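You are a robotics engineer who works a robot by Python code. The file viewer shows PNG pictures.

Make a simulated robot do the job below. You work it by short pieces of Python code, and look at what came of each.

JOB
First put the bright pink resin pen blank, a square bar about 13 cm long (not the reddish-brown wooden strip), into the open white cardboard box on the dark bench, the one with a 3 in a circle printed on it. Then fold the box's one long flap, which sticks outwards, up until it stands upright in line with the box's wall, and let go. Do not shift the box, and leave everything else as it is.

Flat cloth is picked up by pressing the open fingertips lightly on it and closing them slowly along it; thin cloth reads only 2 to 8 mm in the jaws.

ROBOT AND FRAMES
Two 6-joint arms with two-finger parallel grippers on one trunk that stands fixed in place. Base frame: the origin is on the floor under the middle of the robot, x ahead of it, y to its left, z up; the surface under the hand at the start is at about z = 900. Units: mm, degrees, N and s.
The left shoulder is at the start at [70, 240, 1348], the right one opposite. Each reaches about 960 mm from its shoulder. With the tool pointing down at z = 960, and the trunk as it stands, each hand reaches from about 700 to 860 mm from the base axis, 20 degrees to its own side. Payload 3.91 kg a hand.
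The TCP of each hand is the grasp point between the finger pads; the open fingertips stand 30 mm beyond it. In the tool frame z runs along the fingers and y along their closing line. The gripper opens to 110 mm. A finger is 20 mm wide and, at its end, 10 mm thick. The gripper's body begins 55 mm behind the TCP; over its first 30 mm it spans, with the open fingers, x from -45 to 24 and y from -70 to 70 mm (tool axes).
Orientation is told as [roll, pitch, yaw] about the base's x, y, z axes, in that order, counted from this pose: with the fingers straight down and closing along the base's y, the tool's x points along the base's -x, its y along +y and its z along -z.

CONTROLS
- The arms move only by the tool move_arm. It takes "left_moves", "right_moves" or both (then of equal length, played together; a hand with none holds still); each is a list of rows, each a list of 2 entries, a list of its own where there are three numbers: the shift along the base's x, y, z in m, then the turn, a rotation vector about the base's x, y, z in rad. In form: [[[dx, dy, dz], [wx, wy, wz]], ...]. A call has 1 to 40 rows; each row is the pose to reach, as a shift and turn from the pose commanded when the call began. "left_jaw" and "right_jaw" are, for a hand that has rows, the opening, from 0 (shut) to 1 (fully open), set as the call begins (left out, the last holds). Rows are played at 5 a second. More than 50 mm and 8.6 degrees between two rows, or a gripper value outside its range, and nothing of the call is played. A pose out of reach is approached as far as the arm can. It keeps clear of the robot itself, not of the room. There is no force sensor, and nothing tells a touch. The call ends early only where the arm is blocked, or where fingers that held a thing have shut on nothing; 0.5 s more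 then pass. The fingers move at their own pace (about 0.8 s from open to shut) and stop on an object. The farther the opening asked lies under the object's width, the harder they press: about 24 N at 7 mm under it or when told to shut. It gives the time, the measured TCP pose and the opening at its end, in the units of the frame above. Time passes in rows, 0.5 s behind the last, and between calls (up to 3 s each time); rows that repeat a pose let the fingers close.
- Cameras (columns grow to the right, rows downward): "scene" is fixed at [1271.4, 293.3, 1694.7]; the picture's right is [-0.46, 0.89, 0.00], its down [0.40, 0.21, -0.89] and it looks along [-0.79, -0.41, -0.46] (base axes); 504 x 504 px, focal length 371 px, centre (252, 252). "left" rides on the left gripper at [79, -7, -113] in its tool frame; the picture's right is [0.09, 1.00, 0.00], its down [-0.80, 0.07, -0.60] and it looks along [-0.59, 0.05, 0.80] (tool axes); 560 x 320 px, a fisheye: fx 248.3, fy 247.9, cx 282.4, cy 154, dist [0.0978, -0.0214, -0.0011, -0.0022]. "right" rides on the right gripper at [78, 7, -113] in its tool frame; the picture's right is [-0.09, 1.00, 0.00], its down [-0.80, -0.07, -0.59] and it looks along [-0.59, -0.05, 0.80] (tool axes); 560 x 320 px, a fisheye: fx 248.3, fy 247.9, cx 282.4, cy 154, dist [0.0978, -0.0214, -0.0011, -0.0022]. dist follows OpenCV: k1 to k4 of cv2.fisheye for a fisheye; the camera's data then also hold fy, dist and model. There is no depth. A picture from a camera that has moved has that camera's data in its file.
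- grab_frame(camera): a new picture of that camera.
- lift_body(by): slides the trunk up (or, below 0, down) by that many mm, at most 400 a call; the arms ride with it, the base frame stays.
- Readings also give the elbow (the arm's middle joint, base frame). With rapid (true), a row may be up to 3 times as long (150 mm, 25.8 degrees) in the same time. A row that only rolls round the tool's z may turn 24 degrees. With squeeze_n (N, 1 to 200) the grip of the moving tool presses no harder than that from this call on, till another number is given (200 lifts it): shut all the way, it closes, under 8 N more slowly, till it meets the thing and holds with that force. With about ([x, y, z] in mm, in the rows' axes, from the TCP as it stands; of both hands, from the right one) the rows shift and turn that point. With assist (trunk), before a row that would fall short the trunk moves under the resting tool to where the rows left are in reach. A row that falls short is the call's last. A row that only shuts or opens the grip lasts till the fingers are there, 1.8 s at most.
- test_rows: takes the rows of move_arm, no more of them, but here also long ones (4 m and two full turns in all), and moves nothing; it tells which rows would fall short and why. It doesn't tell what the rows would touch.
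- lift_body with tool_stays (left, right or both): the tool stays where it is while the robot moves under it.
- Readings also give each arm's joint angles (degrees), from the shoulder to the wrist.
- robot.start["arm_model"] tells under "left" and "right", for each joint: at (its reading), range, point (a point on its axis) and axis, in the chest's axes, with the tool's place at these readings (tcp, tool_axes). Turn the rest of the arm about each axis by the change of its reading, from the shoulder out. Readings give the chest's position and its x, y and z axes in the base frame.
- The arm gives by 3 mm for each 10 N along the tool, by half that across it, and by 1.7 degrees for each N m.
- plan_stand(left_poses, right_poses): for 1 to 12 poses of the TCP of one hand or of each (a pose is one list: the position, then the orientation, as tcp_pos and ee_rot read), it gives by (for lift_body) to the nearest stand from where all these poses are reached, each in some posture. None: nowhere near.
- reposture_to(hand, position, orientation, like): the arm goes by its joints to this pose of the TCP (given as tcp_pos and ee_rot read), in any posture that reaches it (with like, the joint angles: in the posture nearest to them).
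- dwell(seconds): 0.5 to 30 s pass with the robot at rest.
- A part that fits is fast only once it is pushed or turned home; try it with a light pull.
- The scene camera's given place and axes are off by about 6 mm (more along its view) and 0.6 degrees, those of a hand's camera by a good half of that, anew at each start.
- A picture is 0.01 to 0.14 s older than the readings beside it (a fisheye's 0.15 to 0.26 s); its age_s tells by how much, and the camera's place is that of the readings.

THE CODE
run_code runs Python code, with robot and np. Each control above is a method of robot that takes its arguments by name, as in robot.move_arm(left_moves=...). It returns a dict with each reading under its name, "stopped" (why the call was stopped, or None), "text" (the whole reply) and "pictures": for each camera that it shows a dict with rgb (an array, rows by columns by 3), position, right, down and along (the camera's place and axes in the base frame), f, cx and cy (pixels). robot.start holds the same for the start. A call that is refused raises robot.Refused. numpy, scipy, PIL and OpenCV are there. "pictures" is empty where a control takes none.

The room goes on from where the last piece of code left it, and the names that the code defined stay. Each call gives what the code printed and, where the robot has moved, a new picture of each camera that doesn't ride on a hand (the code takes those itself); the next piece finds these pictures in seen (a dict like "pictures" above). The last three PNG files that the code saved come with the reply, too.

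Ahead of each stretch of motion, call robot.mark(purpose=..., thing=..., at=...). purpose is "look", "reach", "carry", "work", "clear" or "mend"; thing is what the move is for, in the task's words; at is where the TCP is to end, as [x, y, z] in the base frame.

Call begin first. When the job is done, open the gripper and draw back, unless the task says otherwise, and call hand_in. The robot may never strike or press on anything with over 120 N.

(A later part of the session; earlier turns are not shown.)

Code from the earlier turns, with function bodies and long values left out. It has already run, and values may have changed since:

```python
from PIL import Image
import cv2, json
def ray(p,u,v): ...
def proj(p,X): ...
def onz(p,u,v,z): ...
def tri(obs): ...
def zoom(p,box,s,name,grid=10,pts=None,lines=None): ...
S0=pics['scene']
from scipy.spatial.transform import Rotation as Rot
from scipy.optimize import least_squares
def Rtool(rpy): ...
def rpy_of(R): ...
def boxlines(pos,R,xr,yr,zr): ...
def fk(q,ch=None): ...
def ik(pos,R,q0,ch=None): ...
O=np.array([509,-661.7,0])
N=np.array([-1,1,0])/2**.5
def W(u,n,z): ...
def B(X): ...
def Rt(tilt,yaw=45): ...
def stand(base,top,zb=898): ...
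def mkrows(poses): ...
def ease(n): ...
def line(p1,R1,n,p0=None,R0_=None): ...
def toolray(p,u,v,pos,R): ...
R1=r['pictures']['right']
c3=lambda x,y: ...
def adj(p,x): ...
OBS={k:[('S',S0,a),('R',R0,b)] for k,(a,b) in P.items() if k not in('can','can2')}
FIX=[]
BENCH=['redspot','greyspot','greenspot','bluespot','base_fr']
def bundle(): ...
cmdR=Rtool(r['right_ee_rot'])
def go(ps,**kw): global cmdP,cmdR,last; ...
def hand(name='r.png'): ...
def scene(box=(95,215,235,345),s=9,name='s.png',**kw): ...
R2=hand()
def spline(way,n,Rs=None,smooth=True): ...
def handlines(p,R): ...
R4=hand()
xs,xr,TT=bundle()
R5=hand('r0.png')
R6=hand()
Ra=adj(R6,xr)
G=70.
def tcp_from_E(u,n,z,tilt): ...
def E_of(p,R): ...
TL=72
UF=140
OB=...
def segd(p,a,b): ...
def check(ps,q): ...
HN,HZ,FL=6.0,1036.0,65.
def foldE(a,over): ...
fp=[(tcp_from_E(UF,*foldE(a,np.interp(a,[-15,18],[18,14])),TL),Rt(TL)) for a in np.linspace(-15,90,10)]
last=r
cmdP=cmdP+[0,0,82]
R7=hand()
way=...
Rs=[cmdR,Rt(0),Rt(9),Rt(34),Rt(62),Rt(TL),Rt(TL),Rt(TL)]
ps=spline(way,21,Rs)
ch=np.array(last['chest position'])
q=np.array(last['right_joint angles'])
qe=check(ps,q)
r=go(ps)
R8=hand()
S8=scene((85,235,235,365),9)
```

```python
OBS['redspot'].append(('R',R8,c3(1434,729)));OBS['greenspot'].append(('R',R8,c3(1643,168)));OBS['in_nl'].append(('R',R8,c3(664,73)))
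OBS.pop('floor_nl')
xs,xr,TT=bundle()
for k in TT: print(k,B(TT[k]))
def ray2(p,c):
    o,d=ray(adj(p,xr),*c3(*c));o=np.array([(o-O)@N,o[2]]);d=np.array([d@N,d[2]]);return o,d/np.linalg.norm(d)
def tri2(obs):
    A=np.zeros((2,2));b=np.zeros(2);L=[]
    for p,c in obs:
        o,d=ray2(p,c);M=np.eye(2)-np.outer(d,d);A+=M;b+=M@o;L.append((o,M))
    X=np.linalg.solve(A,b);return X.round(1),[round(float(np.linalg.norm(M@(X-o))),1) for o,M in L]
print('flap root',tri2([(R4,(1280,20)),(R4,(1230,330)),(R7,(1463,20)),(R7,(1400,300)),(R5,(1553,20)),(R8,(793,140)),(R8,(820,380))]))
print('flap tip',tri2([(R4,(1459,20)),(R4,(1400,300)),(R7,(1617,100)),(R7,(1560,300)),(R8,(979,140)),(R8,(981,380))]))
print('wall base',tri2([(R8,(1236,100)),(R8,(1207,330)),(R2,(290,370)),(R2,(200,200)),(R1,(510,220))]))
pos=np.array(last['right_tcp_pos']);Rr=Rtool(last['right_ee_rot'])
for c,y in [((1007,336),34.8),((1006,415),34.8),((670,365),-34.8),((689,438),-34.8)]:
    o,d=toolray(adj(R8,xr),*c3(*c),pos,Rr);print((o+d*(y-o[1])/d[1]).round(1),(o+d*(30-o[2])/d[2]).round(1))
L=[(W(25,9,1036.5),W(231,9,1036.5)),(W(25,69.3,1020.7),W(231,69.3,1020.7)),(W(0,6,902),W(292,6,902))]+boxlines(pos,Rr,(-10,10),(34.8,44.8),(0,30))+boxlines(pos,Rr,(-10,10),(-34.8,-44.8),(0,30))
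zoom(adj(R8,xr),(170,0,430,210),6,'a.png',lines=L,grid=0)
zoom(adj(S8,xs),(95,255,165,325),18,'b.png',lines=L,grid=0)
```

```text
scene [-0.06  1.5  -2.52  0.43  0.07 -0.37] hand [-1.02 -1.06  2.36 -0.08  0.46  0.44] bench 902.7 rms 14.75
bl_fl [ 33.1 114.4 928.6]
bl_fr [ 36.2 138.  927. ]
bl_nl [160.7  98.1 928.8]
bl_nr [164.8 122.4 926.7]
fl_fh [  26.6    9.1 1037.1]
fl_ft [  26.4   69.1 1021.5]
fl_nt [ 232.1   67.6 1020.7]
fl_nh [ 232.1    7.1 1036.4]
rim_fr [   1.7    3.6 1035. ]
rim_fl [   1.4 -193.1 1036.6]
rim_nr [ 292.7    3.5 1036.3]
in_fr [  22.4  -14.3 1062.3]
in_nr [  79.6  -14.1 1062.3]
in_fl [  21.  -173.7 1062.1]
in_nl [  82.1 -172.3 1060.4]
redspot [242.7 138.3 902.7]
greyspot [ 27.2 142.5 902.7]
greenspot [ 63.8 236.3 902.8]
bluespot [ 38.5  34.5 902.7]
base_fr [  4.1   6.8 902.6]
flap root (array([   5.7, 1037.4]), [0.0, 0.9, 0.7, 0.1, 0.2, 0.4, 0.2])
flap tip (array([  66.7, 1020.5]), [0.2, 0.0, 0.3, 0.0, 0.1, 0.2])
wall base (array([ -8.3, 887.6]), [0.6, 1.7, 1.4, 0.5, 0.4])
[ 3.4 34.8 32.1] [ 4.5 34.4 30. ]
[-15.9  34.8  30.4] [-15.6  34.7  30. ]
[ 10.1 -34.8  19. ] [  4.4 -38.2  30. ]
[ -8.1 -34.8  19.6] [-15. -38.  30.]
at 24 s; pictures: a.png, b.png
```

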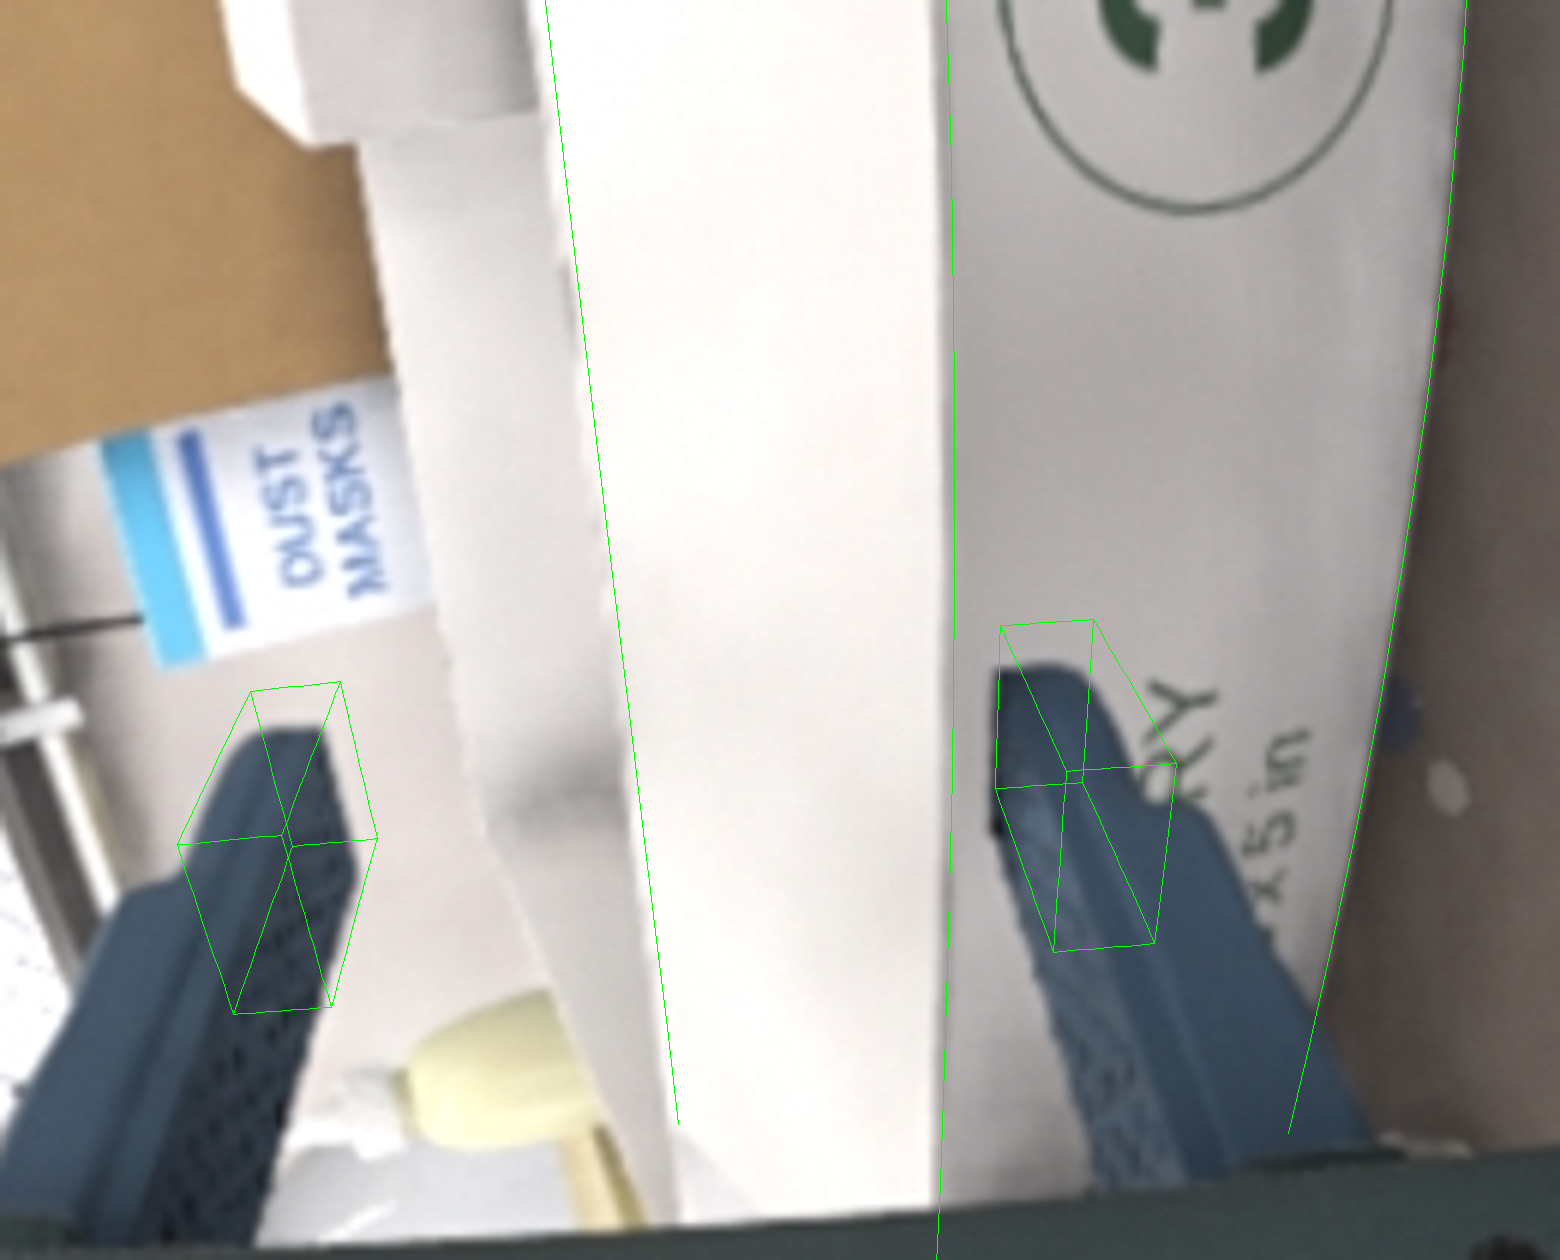

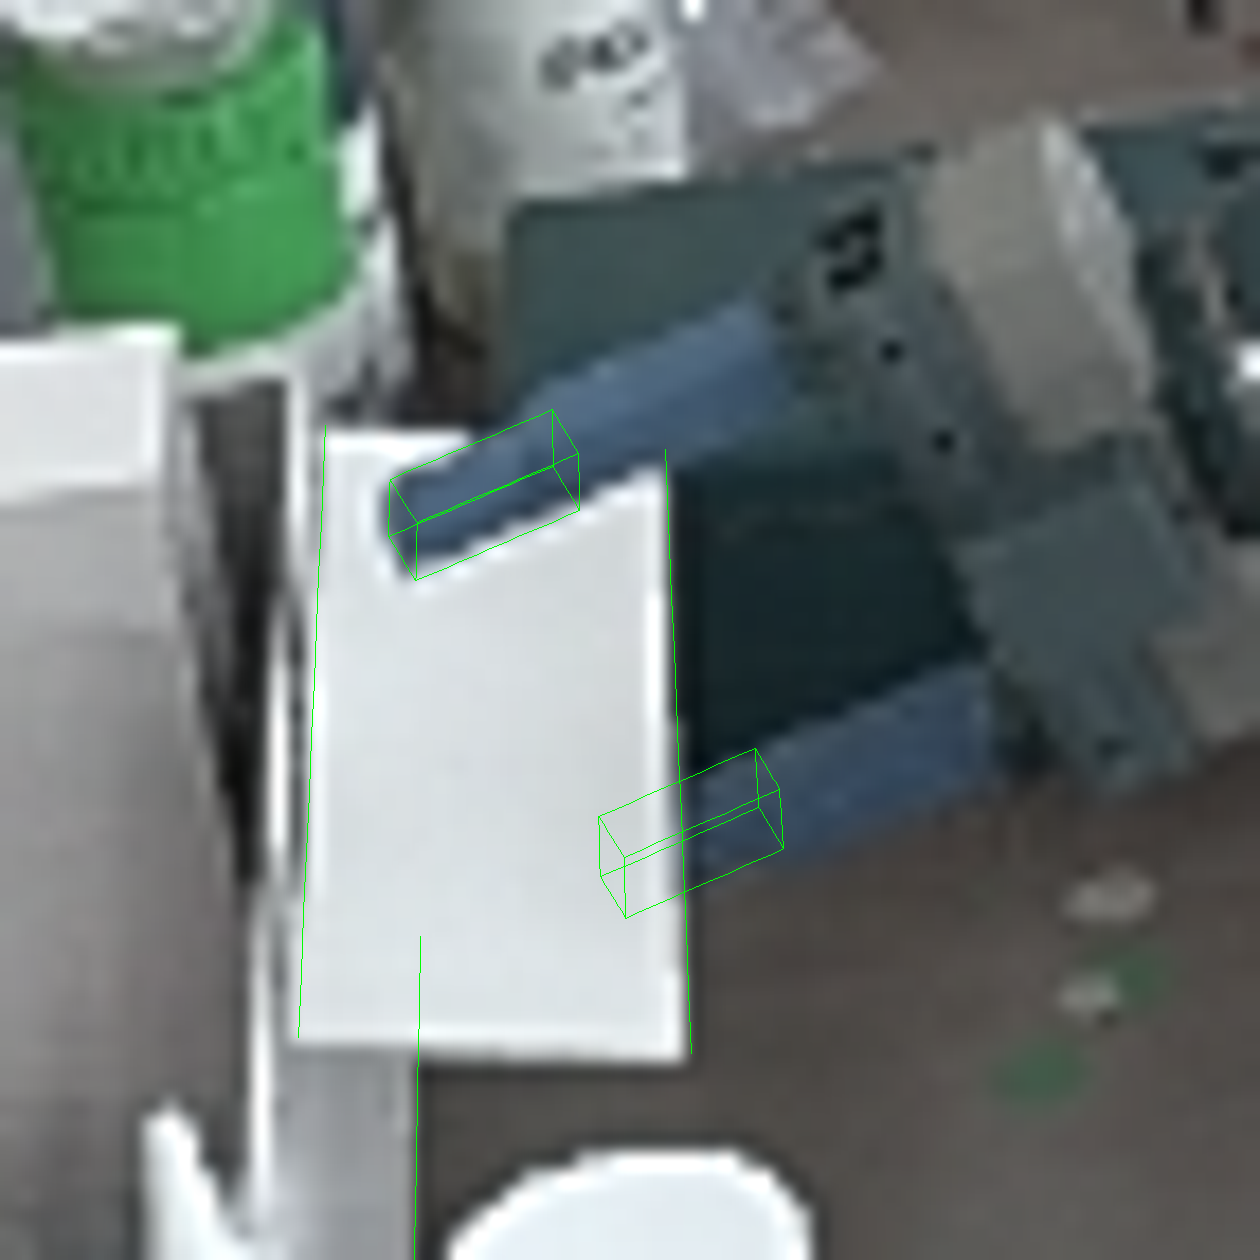

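```python
OBS['greenspot'].pop()
LINES={'root':[(R4,(1280,20)),(R7,(1463,20)),(R7,(1400,300)),(R5,(1553,20)),(R8,(795,140)),(R8,(820,380)),(R1,(215,218))],
'tip':[(R4,(1459,20)),(R4,(1400,300)),(R7,(1617,100)),(R7,(1560,300)),(R8,(978,140)),(R8,(980,380)),(R1,(431,108))]}
TIPS=[((1007,336),(10,34.8,30)),((1006,415),(-10,34.8,30)),((670,365),(10,-34.8,30)),((689,438),(-10,-34.8,30))]
FIX2=FIX+[(pos+Rr@[-10,-34.8,30],(117,286.5))]
def bundle2(usetips):
    ks=list(OBS)
    X0=np.array([tri([(p,*uv) for _,p,uv in OBS[k]])[0] for k in ks])
    def f(x):
        xs,xr,zb=x[:6],x[6:12],x[12];ln=x[13:17].reshape(2,2);X=x[17:].reshape(-1,3)
        res=list(xs/[4,4,6,.4,.4,.4])+list(xr/[2.5,2.5,4,.3,.3,.3])+[(zb-900)/4]
        cache={}
        def cam(t,p):
            if id(p) not in cache: cache[id(p)]=adj(p,xs if t=='S' else xr)
            return cache[id(p)]
        for k,Xk in zip(ks,X):
            for t,p,uv in OBS[k]: res+=list((proj(cam(t,p),Xk)-uv)/(.5 if t=='S' else 1.))
            if k in BENCH: res.append((Xk[2]-zb)/.5)
        for Xk,uv in FIX2: res+=list((proj(cam('S',S0),Xk)-uv)/.6)
        for l,(k,ob) in zip(ln,LINES.items()):
            for p,c in ob:
                o,d=ray(cam('R',p),*c3(*c));o=np.array([(o-O)@N,o[2]]);d=np.array([d@N,d[2]]);d/=np.linalg.norm(d)
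                res.append((d[0]*(l-o)[1]-d[1]*(l-o)[0])/.8)
        if usetips:
            for c,t in TIPS: res+=list((proj(cam('R',R8),pos+Rr@t)-c3(*c))/1.)
        return np.array(res)
    s=least_squares(f,np.r_[np.zeros(12),900,7,1037,68,1020,X0.ravel()],loss='soft_l1')
    print('scene',s.x[:6].round(2),'hand',s.x[6:12].round(2),'bench',s.x[12].round(1),'lines',s.x[13:17].round(1),'rms',np.sqrt(np.mean(s.fun**2)).round(2))
    TT=dict(zip(ks,s.x[17:].reshape(-1,3)))
    print({k:B(TT[k]).tolist() for k in TT if k[:2] in('fl','ri','ba')})
    return s.x[:6],s.x[6:12],TT
bundle2(False);xs,xr,TT=bundle2(True)
print('rim inner',tri2([(R4,(1255,20)),(R7,(1437,20)),(R5,(1526,20)),(R1,(160,150))]))
print([B(onz(adj(R4,xr),*c3(*c),1036.5)) for c in [(1255,20),(1268,20),(1280,20)]])
zoom(R4,(380,0,500,160),8,'a.png');zoom(R1,(30,25,160,150),10,'b.png')
```

```text
scene [ 0.62  2.42 -1.42  0.47  0.06 -0.39] hand [ 0.69 -1.53  2.17 -0.07  0.4   0.21] bench 901.7 lines [   8.3 1036.1   68.4 1019.7] rms 1.2
{'fl_fh': [26.9, 9.9, 1037.0], 'fl_ft': [26.5, 70.1, 1021.2], 'fl_nt': [231.4, 69.0, 1020.1], 'fl_nh': [231.6, 8.6, 1036.0], 'rim_fr': [1.8, 4.4, 1034.9], 'rim_fl': [2.4, -192.0, 1036.9], 'rim_nr': [292.9, 4.7, 1036.0], 'base_fr': [4.1, 6.8, 901.6]}
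scene [ 0.03  2.26 -0.93  0.47  0.1  -0.37] hand [ 1.76 -5.78  1.02 -0.21  0.03  0.15] bench 900.2 lines [   8.  1035.3   67.4 1018.7] rms 1.19
{'fl_fh': [23.0, 10.2, 1035.3], 'fl_ft': [22.8, 70.7, 1019.4], 'fl_nt': [228.1, 69.1, 1018.0], 'fl_nh': [228.2, 8.8, 1034.1], 'rim_fr': [-2.1, 4.7, 1033.1], 'rim_fl': [-1.3, -192.3, 1035.3], 'rim_nr': [289.7, 4.7, 1034.1], 'base_fr': [0.0, 6.9, 900.1]}
rim inner (array([   3.3, 1034.7]), [1.1, 0.7, 0.4, 0.3])
[array([ 127.5,    1.1, 1036.5]), array([ 127.3,    3.9, 1036.5]), array([ 127.1,    6.6, 1036.5])]
at 24 s; pictures: a.png, b.png
```

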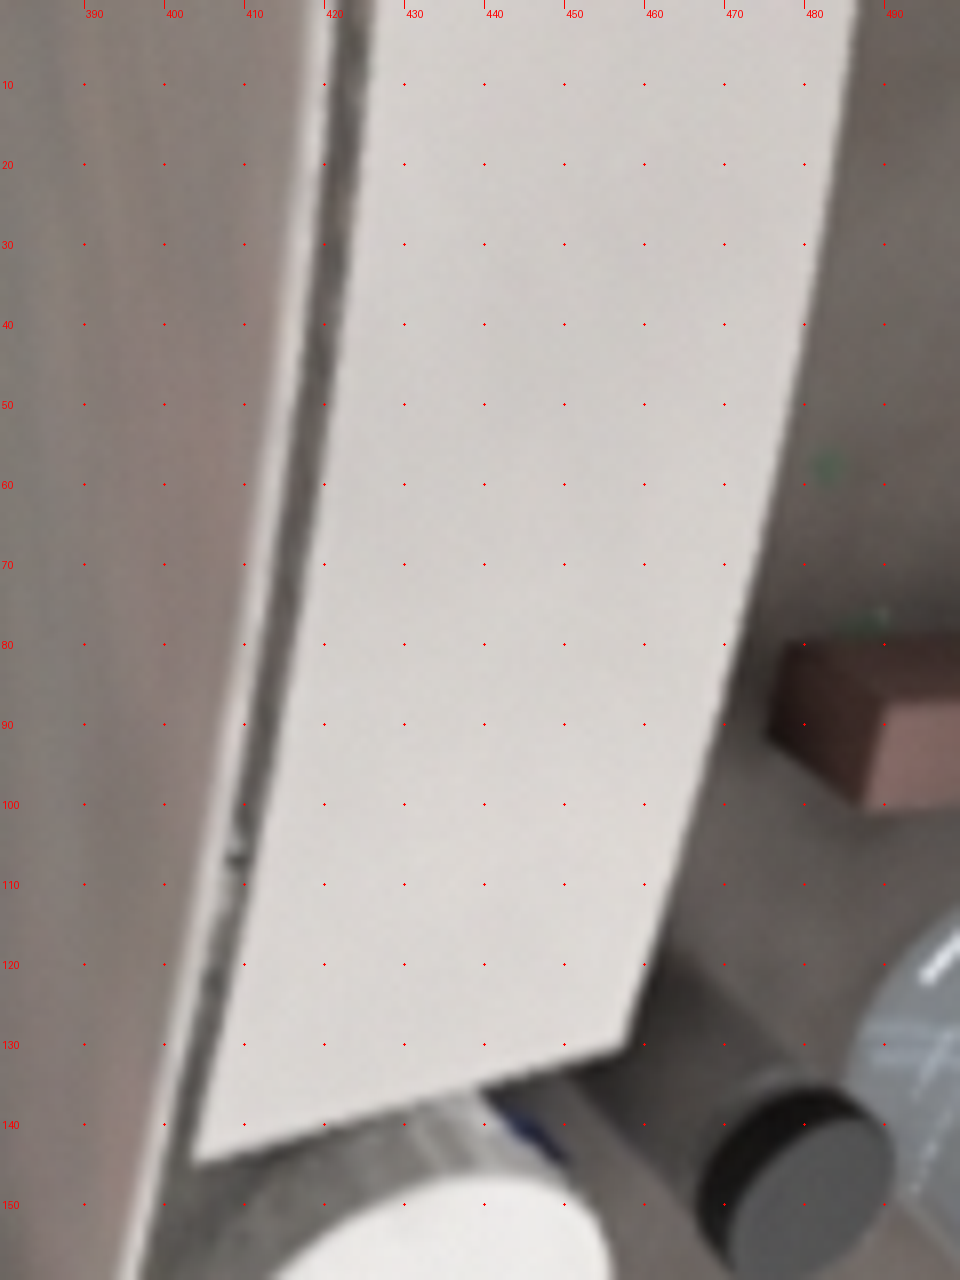

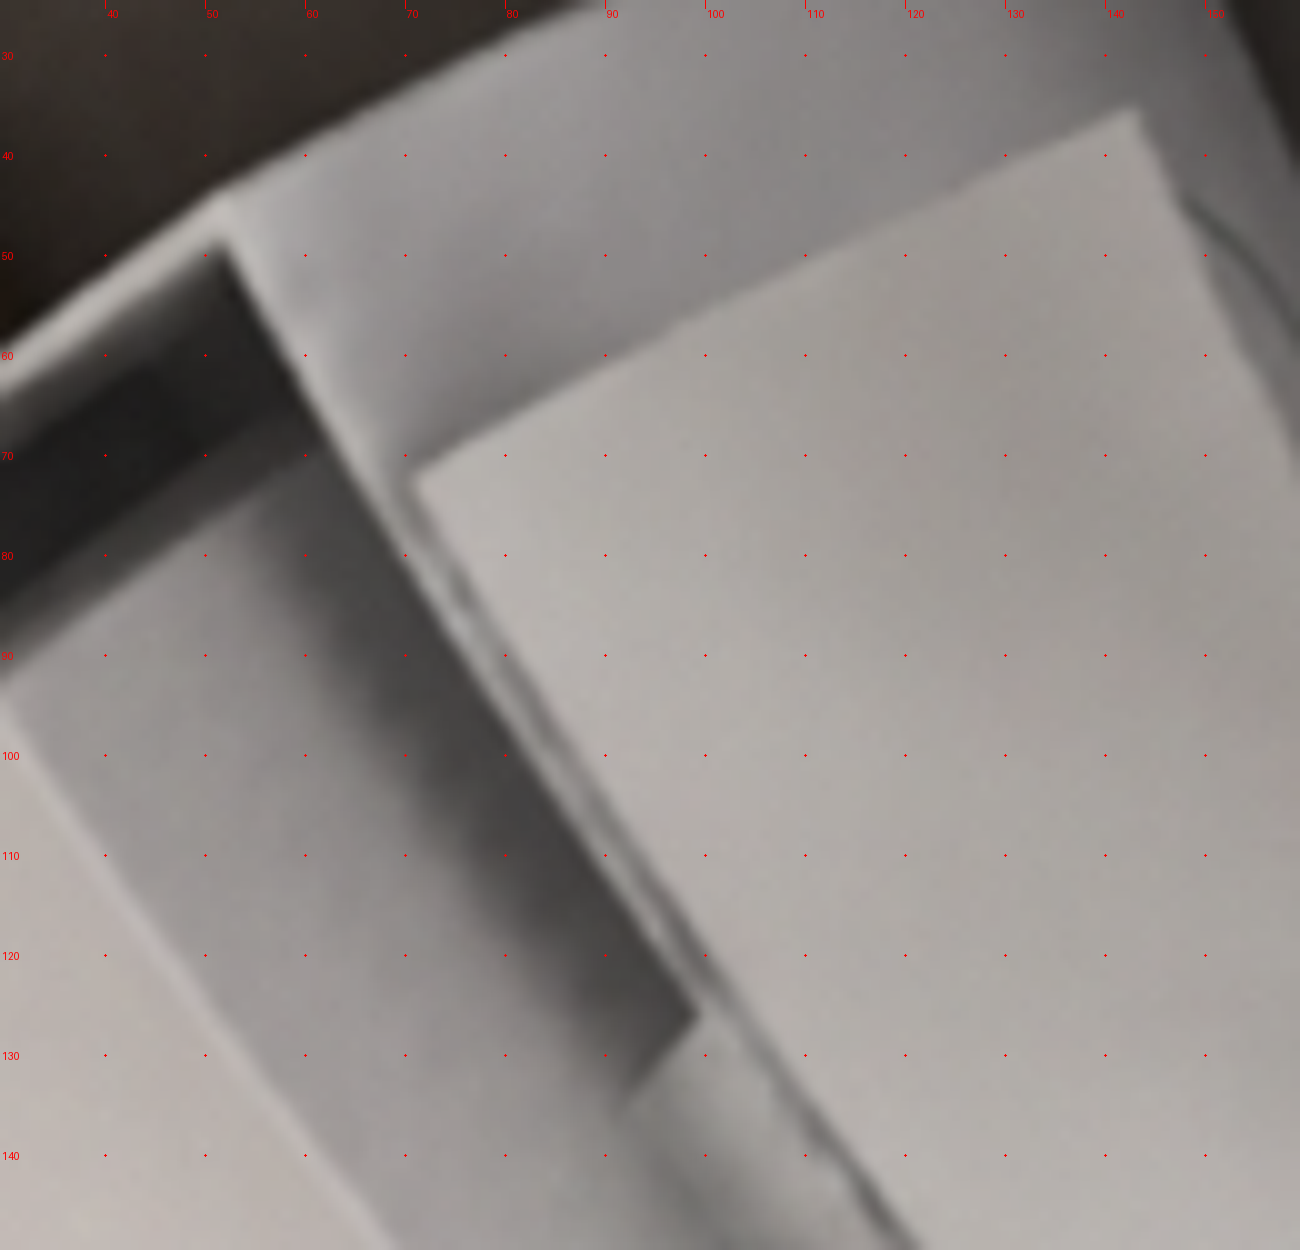

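```python
HN,HZ,FL=4.5,1035.0,65.
n=16;t=np.arange(0,n)/(n-1);aa=-15+105*(.5*t+.5*t*t*(3-2*t))
fp=[(tcp_from_E(UF,*foldE(a,np.interp(a,[-15,18],[16.5,14])),TL),Rt(TL)) for a in aa]
print([E_of(*x)[1:].tolist() for x in fp])
t=robot.test_rows(right_moves=mkrows(fp))['text'];print(t);assert t.startswith('every')
robot.mark(purpose='work',thing="the box's long flap",at=fp[-1][0].round(1).tolist())
r=go(fp)
print('E',E_of(r['right_tcp_pos'],Rtool(r['right_ee_rot'])))
R9=hand()
LU=[(W(23,6,1038),W(23,6,1100)),(W(228,6,1038),W(228,6,1100)),(W(23,6,1100),W(228,6,1100))]
S9=scene((25,235,175,385),8);zoom(adj(S9,xs),(85,245,145,330),15,'t.png',lines=LU,grid=0)
```

```text
[[51.2, 1011.6], [52.7, 1016.3], [54.1, 1022.5], [55.0, 1029.9], [55.0, 1038.2], [53.9, 1047.2], [51.5, 1054.8], [48.0, 1061.6], [43.5, 1067.9], [38.1, 1073.4], [32.1, 1077.9], [26.0, 1081.3], [20.0, 1083.6], [14.4, 1085.0], [9.7, 1085.8], [6.0, 1086.0]]
every row is in reach
stopped None
time_s: 27.5
right_tcp_pos: [589.6, -542.4, 1130.6]
right_ee_rot: [-71.5, 0.1, 45.1]
right_opening: 70.0
right_joint angles: [4.2, 32.4, 0.0, 106.3, -24.4, -64.3, -31.1]
right_elbow: [113.2, -460.5, 1094.9]
right joints allow a turn about the tool's z of: [200.0, -140.0]
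trunk travel left (down, up): [-935.0, 5.0]
chest position: [2.5, 0.6, 1438.5]
chest axes: [[1.0, 0.0, -0.0013], [0.0, 1.0, -0.0008], [0.0013, 0.0008, 1.0]]
box coords [ 141.4   27.4 1130.6] aim [ 140.    23.7 1128.6] elbow [-137.6  422.1 1094.9]
E [ 141.3   10.  1087.9]
at 27 s; pictures: scene, r.png, s.png, t.png
```

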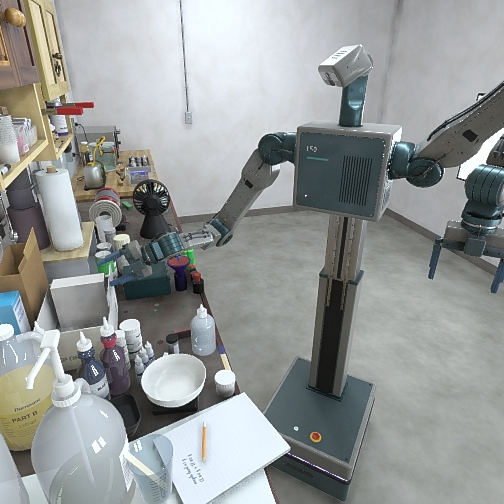

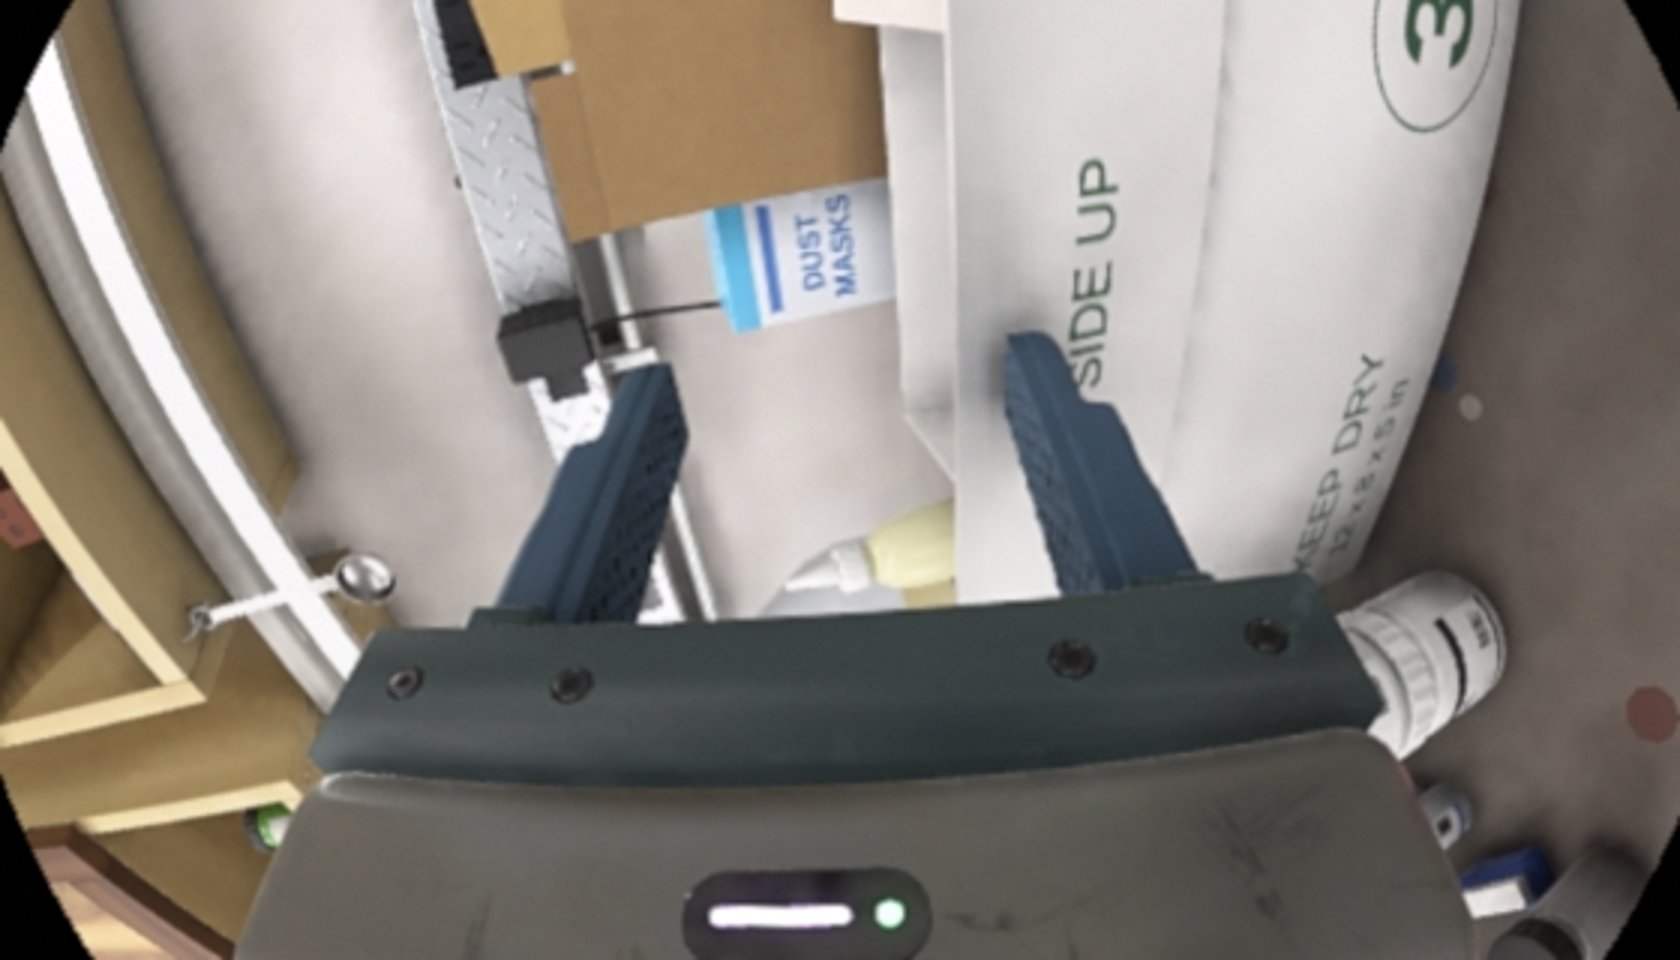

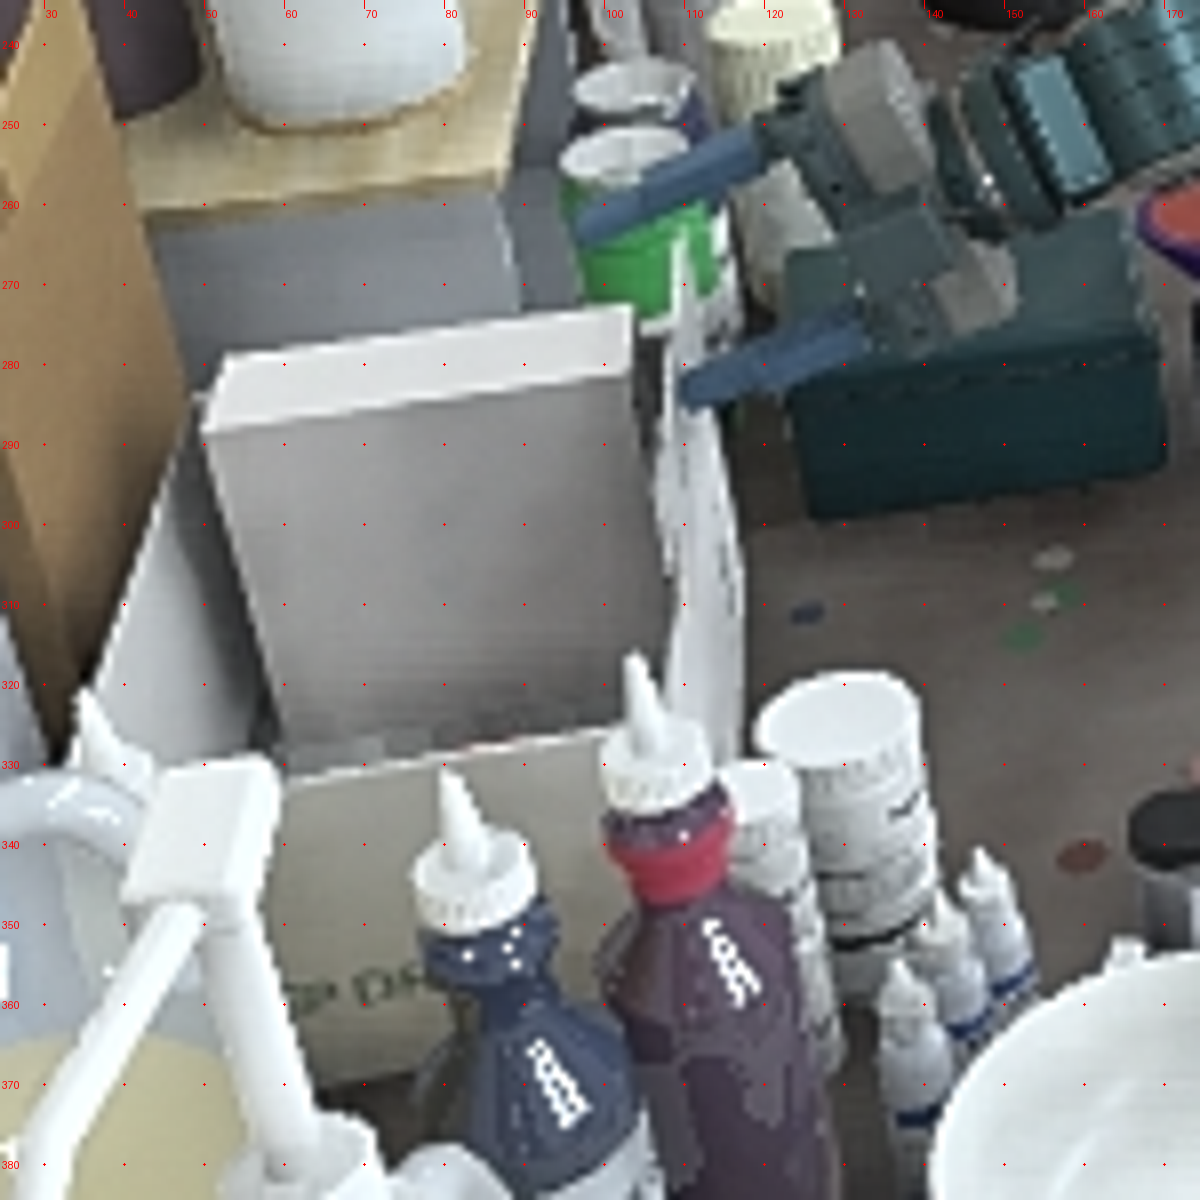

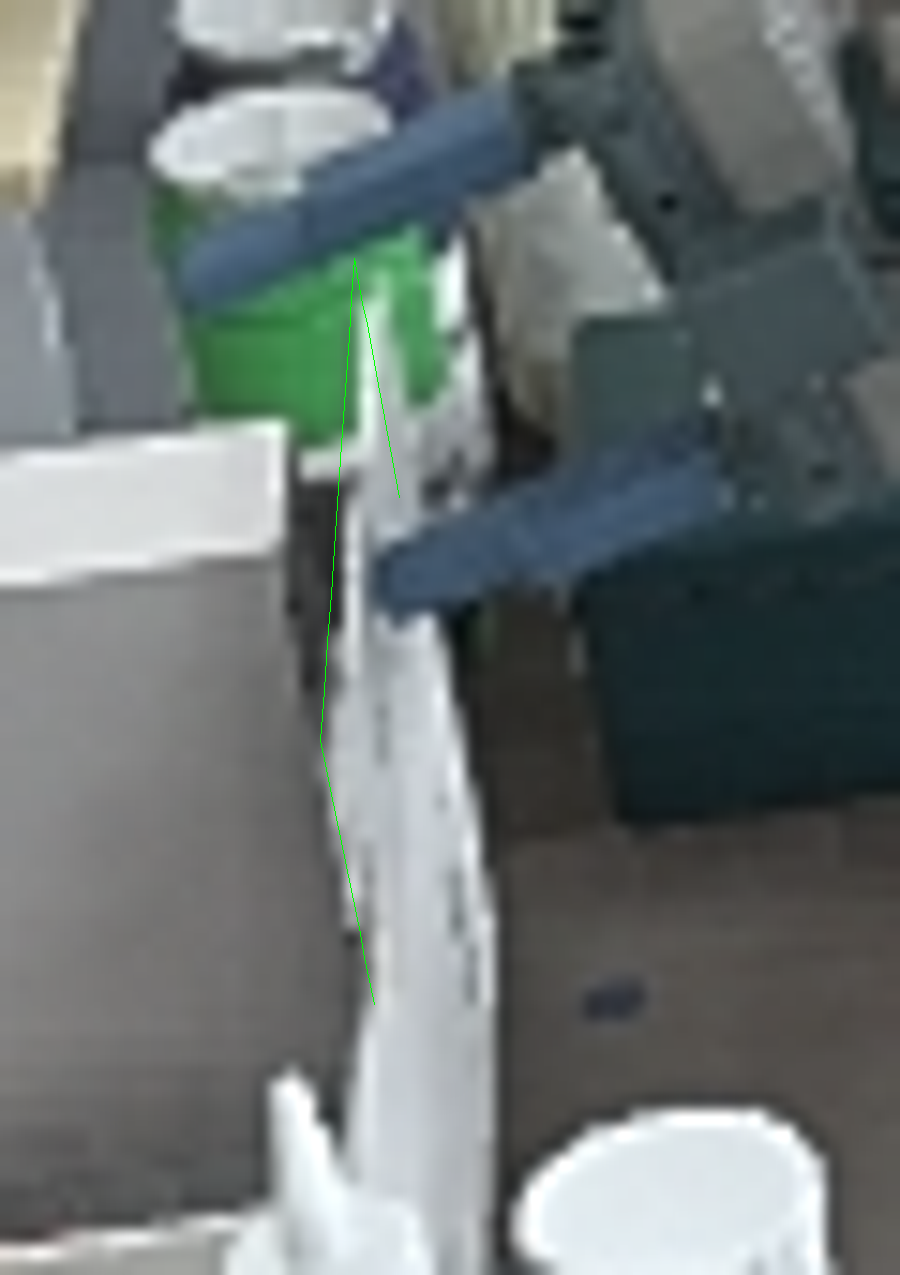

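```python
def gray(p): return p['rgb'].astype(np.float32).mean(2)
def shift(a,b,box):
    x0,y0,x1,y1=box;A=gray(a)[y0:y1,x0:x1];Bq=gray(b)[y0:y1,x0:x1]
    w=np.eye(2,3,dtype=np.float32)
    cc,w=cv2.findTransformECC(A,Bq,w,cv2.MOTION_TRANSLATION,(3,200,1e-6),None,1);return w[:,2].round(2),round(cc,3)
print('box left',shift(S0,S9,(32,272,75,335)),'front',shift(S0,S9,(60,320,100,372)),'ref',shift(S0,S9,(0,330,60,420)))
def edge_n(p,rows,z,x0=102,x1=113):
    g=p['rgb'].astype(float).min(2);out=[]
    for v in rows:
        row=g[v,x0:x1];d=np.diff(row);i=int(np.argmax(d));a,b=max(i-1,0),min(i+2,len(d));w=np.clip(d[a:b],0,None)
        u=x0+.5+(w*np.arange(a,b)).sum()/w.sum();out.append(B(onz(adj(p,xs),u,v,z))[:2])
    return np.array(out)
e=edge_n(S0,range(278,314),1034.5,105,112);print('rim inner n',np.median(e[:,1]),e[::4].tolist())
e=edge_n(S9,range(266,292),1100);print('flap top inner n',np.median(e[:,1]),e[::4].tolist())
def onn(p,c,n):
    o,d=ray2(p,c);return (o+d*(n-o[0])/d[0]).round(1)
print('top z',onn(R9,(957,300),10.5),'hinge z',onn(R9,(1208,220),6))
r=robot.grab_frame(camera='right');print(r['text'])
```

```text
box left (array([-0.21, -0.04], dtype=float32), 0.984) front (array([-0.02,  0.09], dtype=float32), 0.986) ref (array([-0.02, -0.  ], dtype=float32), 0.998)
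rim inner n 2.7 [[18.4, 3.2], [46.3, 3.8], [72.8, 3.5], [98.0, 1.8], [123.0, 2.5], [147.0, 2.6], [170.3, 3.0], [192.3, 1.8], [214.2, 2.4]]
flap top inner n 8.3 [[54.3, 7.8], [82.5, 8.7], [109.3, 8.3], [135.0, 8.0], [160.0, 8.1], [184.2, 9.1], [207.3, 8.8]]
top z [  10.5 1097.6] hinge z [   6.  1029.5]
taken
at 27 s; pictures: none, as the robot has not moved
```

```python
ps=line(cmdP-4.5*N,cmdR,2)
robot.mark(purpose='work',thing="the box's long flap",at=ps[-1][0].round(1).tolist())
r=go(ps)
print('E',E_of(r['right_tcp_pos'],Rtool(r['right_ee_rot'])))
R10=hand();S10=scene((85,245,145,330),15,lines=LU,grid=0)
e=edge_n(S10,range(266,292),1100,103,112);print('flap top inner n',np.median(e[:,1]),e[::3].tolist())
for S in (S8,S9,S10): print('box left',shift(S0,S,(32,272,75,335)),'inner top',shift(S0,S,(48,268,100,290)),'front',shift(S0,S,(60,320,100,372)))
print('cam',B(R9['position']),B(R10['position']))
```

```text
stopped None
time_s: 28.2
right_tcp_pos: [591.8, -545.7, 1129.9]
right_ee_rot: [-71.5, 0.1, 45.1]
right_opening: 69.7
right_joint angles: [4.6, 32.6, 0.0, 105.7, -24.0, -64.0, -31.2]
right_elbow: [115.9, -458.7, 1100.7]
right joints allow a turn about the tool's z of: [200.0, -140.0]
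trunk travel left (down, up): [-935.0, 5.0]
chest position: [2.7, 0.7, 1438.5]
chest axes: [[1.0, 0.0, -0.0014], [0.0, 1.0, -0.0009], [0.0014, 0.0009, 1.0]]
box coords [ 140.6   23.5 1129.9] aim [ 140.    19.2 1128.6] elbow [-134.4  421.5 1100.7]
E [ 140.5    6.1 1087.2]
flap top inner n 4.15 [[53.4, 4.7], [74.6, 5.2], [95.0, 5.2], [111.9, -4.9], [134.0, 4.6], [152.6, 4.0], [170.5, 2.8], [188.4, 3.4], [205.8, 3.8]]
box left (array([-0.03,  0.06], dtype=float32), 0.995) inner top (array([-0.01, -0.06], dtype=float32), 0.993) front (array([-0.03, -0.01], dtype=float32), 0.996)
box left (array([-0.21, -0.04], dtype=float32), 0.984) inner top (array([-0.27, -0.15], dtype=float32), 0.947) front (array([-0.02,  0.09], dtype=float32), 0.986)
box left (array([-1.5 ,  0.09], dtype=float32), 0.941) inner top (array([-1.27, -0.01], dtype=float32), 0.931) front (array([0.04, 0.11], dtype=float32), 0.976)
cam [  62.3  137.5 1159.1] [  63.3  133.4 1159.3]
at 28 s; pictures: scene, r.png, s.png
```

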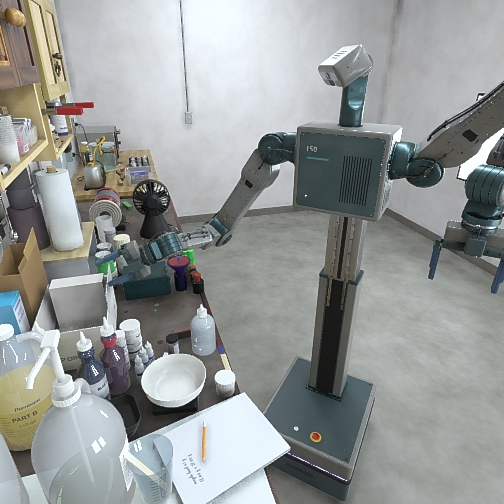

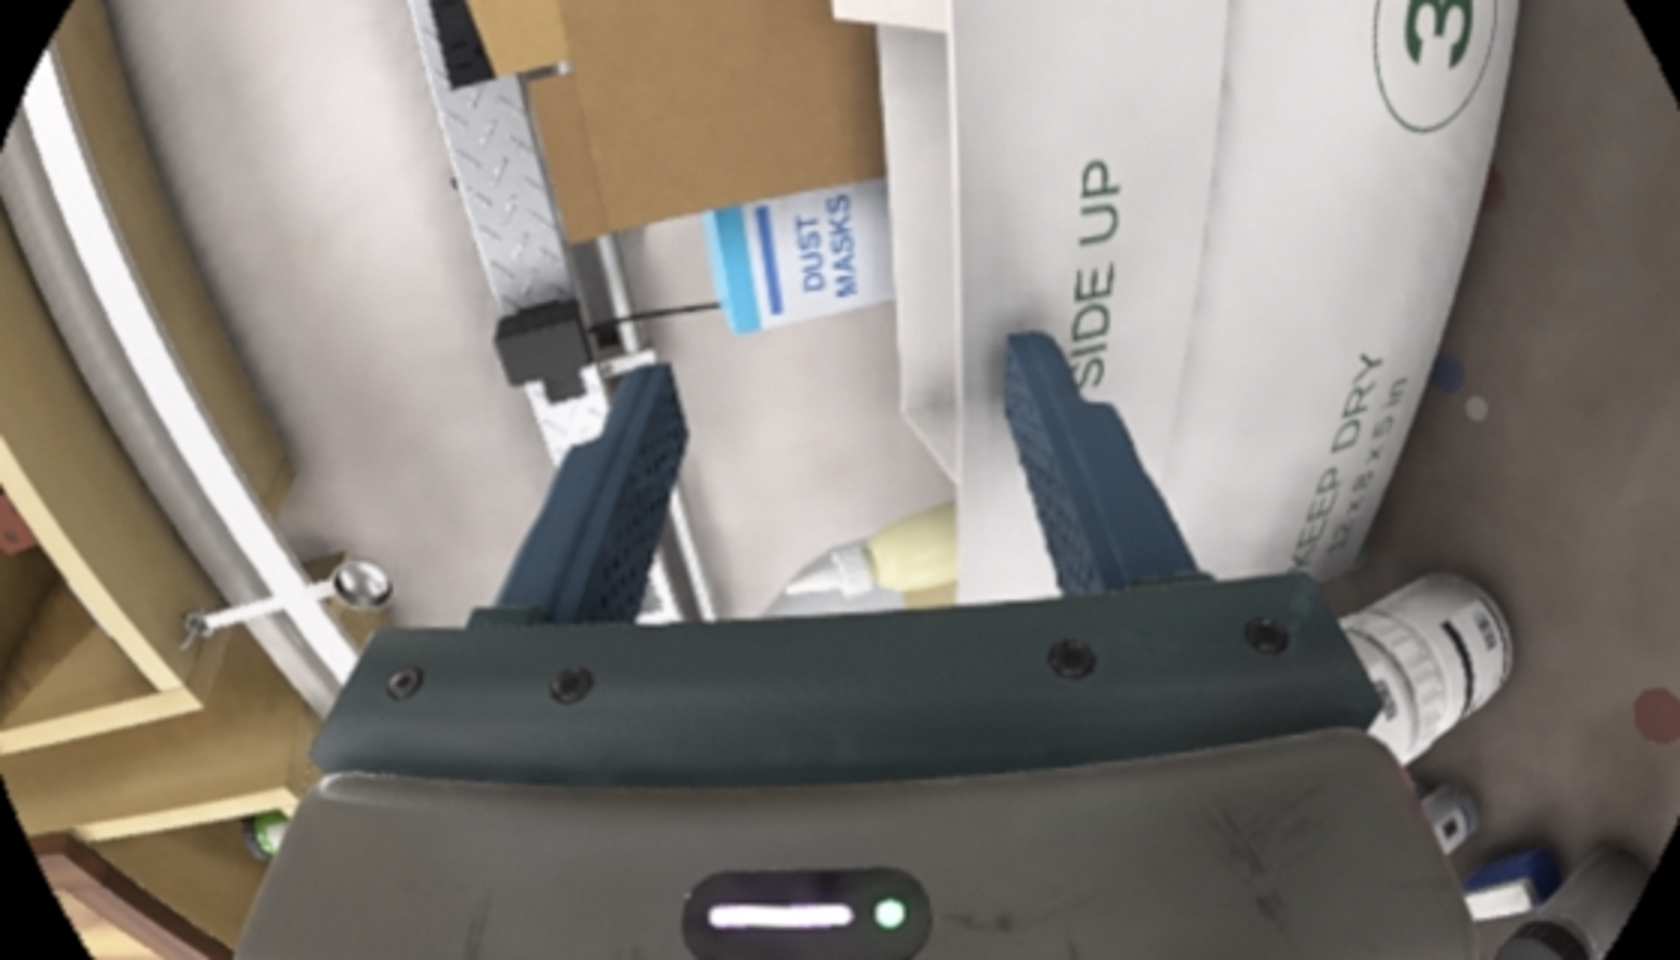

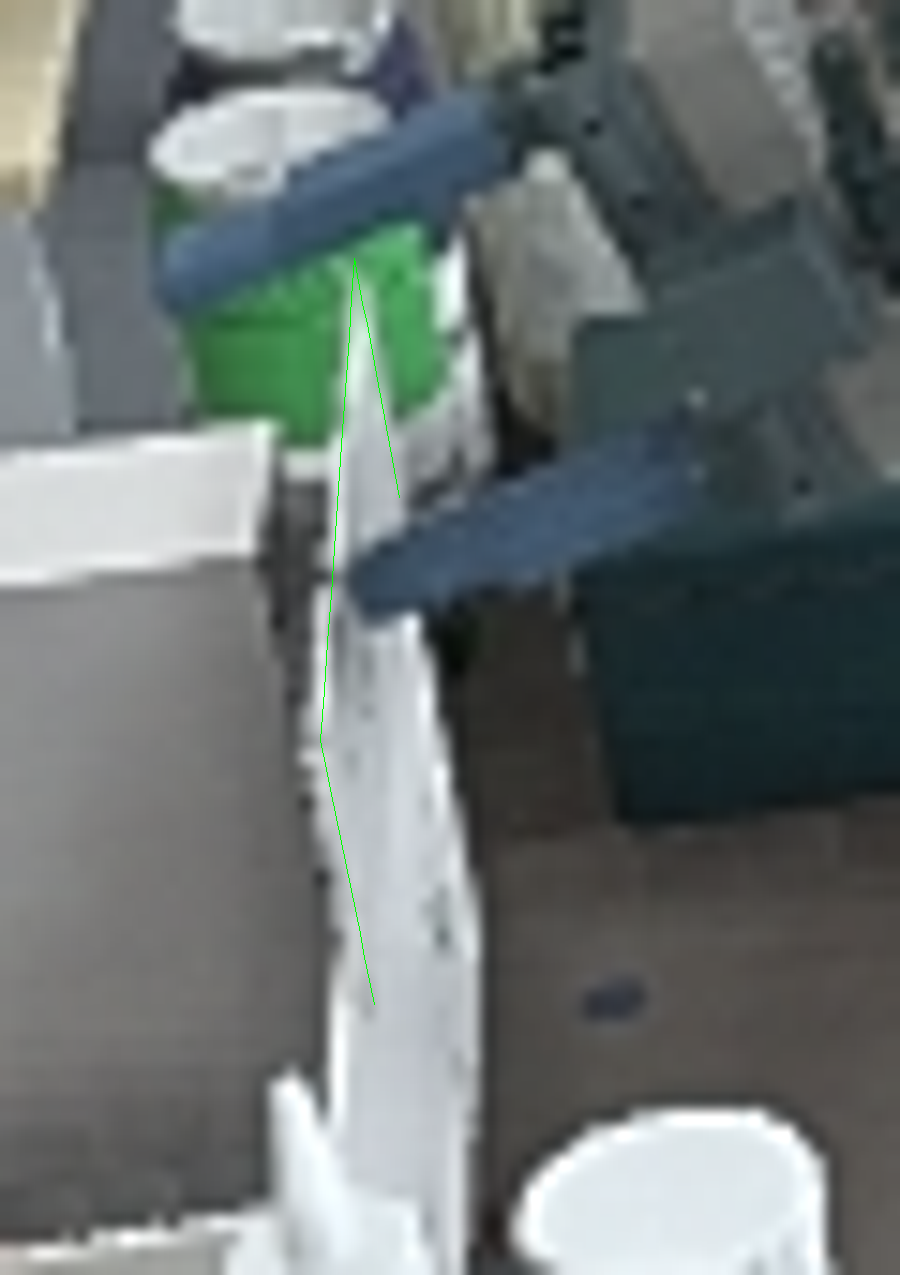

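```python
def side(ps_,box,s,name):
    ims=[np.array(Image.fromarray(p['rgb']).crop(box).resize(((box[2]-box[0])*s,(box[3]-box[1])*s),Image.BICUBIC)) for p in ps_]
    Image.fromarray(np.hstack(ims)).save(name)
side([S0,S9,S10],(28,255,125,378),6,'a.png')
for S in (S9,S10): print('text',shift(S0,S,(61,353,75,365)),'rim front',shift(S0,S,(84,323,98,334)),'inner right',shift(S0,S,(92,277,105,286)))
for nm,bx in {'3':(450,0,497,46),'keepdry':(432,112,470,185),'sideup':(358,48,378,115),'redspot':(535,222,560,252),'masks':(232,62,294,115)}.items(): print(nm,shift(R9,R10,bx))
for p,cs in ((R8,[(1236,100),(1207,330)]),(R9,[(1508,100),(1455,310),(1385,510)]),(R10,[(1508,100),(1455,310),(1385,510)])):
    print([B(onz(adj(p,xr),*c3(*c),900.5)) for c in cs])
def enh(p,box,s):
    a=np.array(Image.fromarray(p['rgb']).crop(box).resize(((box[2]-box[0])*s,(box[3]-box[1])*s),Image.BICUBIC)).astype(float)
    return np.clip((a-150)*2.5,0,255).astype(np.uint8)
Image.fromarray(np.hstack([enh(R9,(300,0,520,205),4),enh(R10,(300,0,520,205),4)])).save('b.png')
for n_ in (6,8,10,12): print(n_,onn(R9,(1208,220),n_),onn(R9,(957,300),n_))
```

```text
text (array([ 2.85, -0.58], dtype=float32), 0.42) rim front (array([-0.06,  0.14], dtype=float32), 0.95) inner right (array([-0.31, -0.09], dtype=float32), 0.907)
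text (array([ 0.33, -0.01], dtype=float32), 0.646) rim front (array([0.96, 0.11], dtype=float32), 0.935) inner right (array([-2.23,  0.39], dtype=float32), 0.896)
3 (array([-0.05,  0.1 ], dtype=float32), 0.993)
keepdry (array([-0.43, -0.47], dtype=float32), 0.938)
sideup (array([0.79, 0.3 ], dtype=float32), 0.964)
redspot (array([2.27, 0.62], dtype=float32), 0.874)
masks (array([-0.02,  0.39], dtype=float32), 0.933)
[array([ 97.3,   4.8, 900.5]), array([174.3,   6.2, 900.5])]
[array([ 86.4,   7.3, 900.5]), array([160.5,   7.2, 900.5]), array([250. ,   8.4, 900.5])]
[array([ 87.4,   3.3, 900.5]), array([161.4,   3.3, 900.5]), array([250.9,   4.8, 900.5])]
6 [   6.  1029.5] [   6.  1095.4]
8 [   8.  1031.5] [   8.  1096.4]
10 [  10.  1033.5] [  10.  1097.3]
12 [  12.  1035.5] [  12.  1098.3]
at 28 s; pictures: a.png, b.png
```

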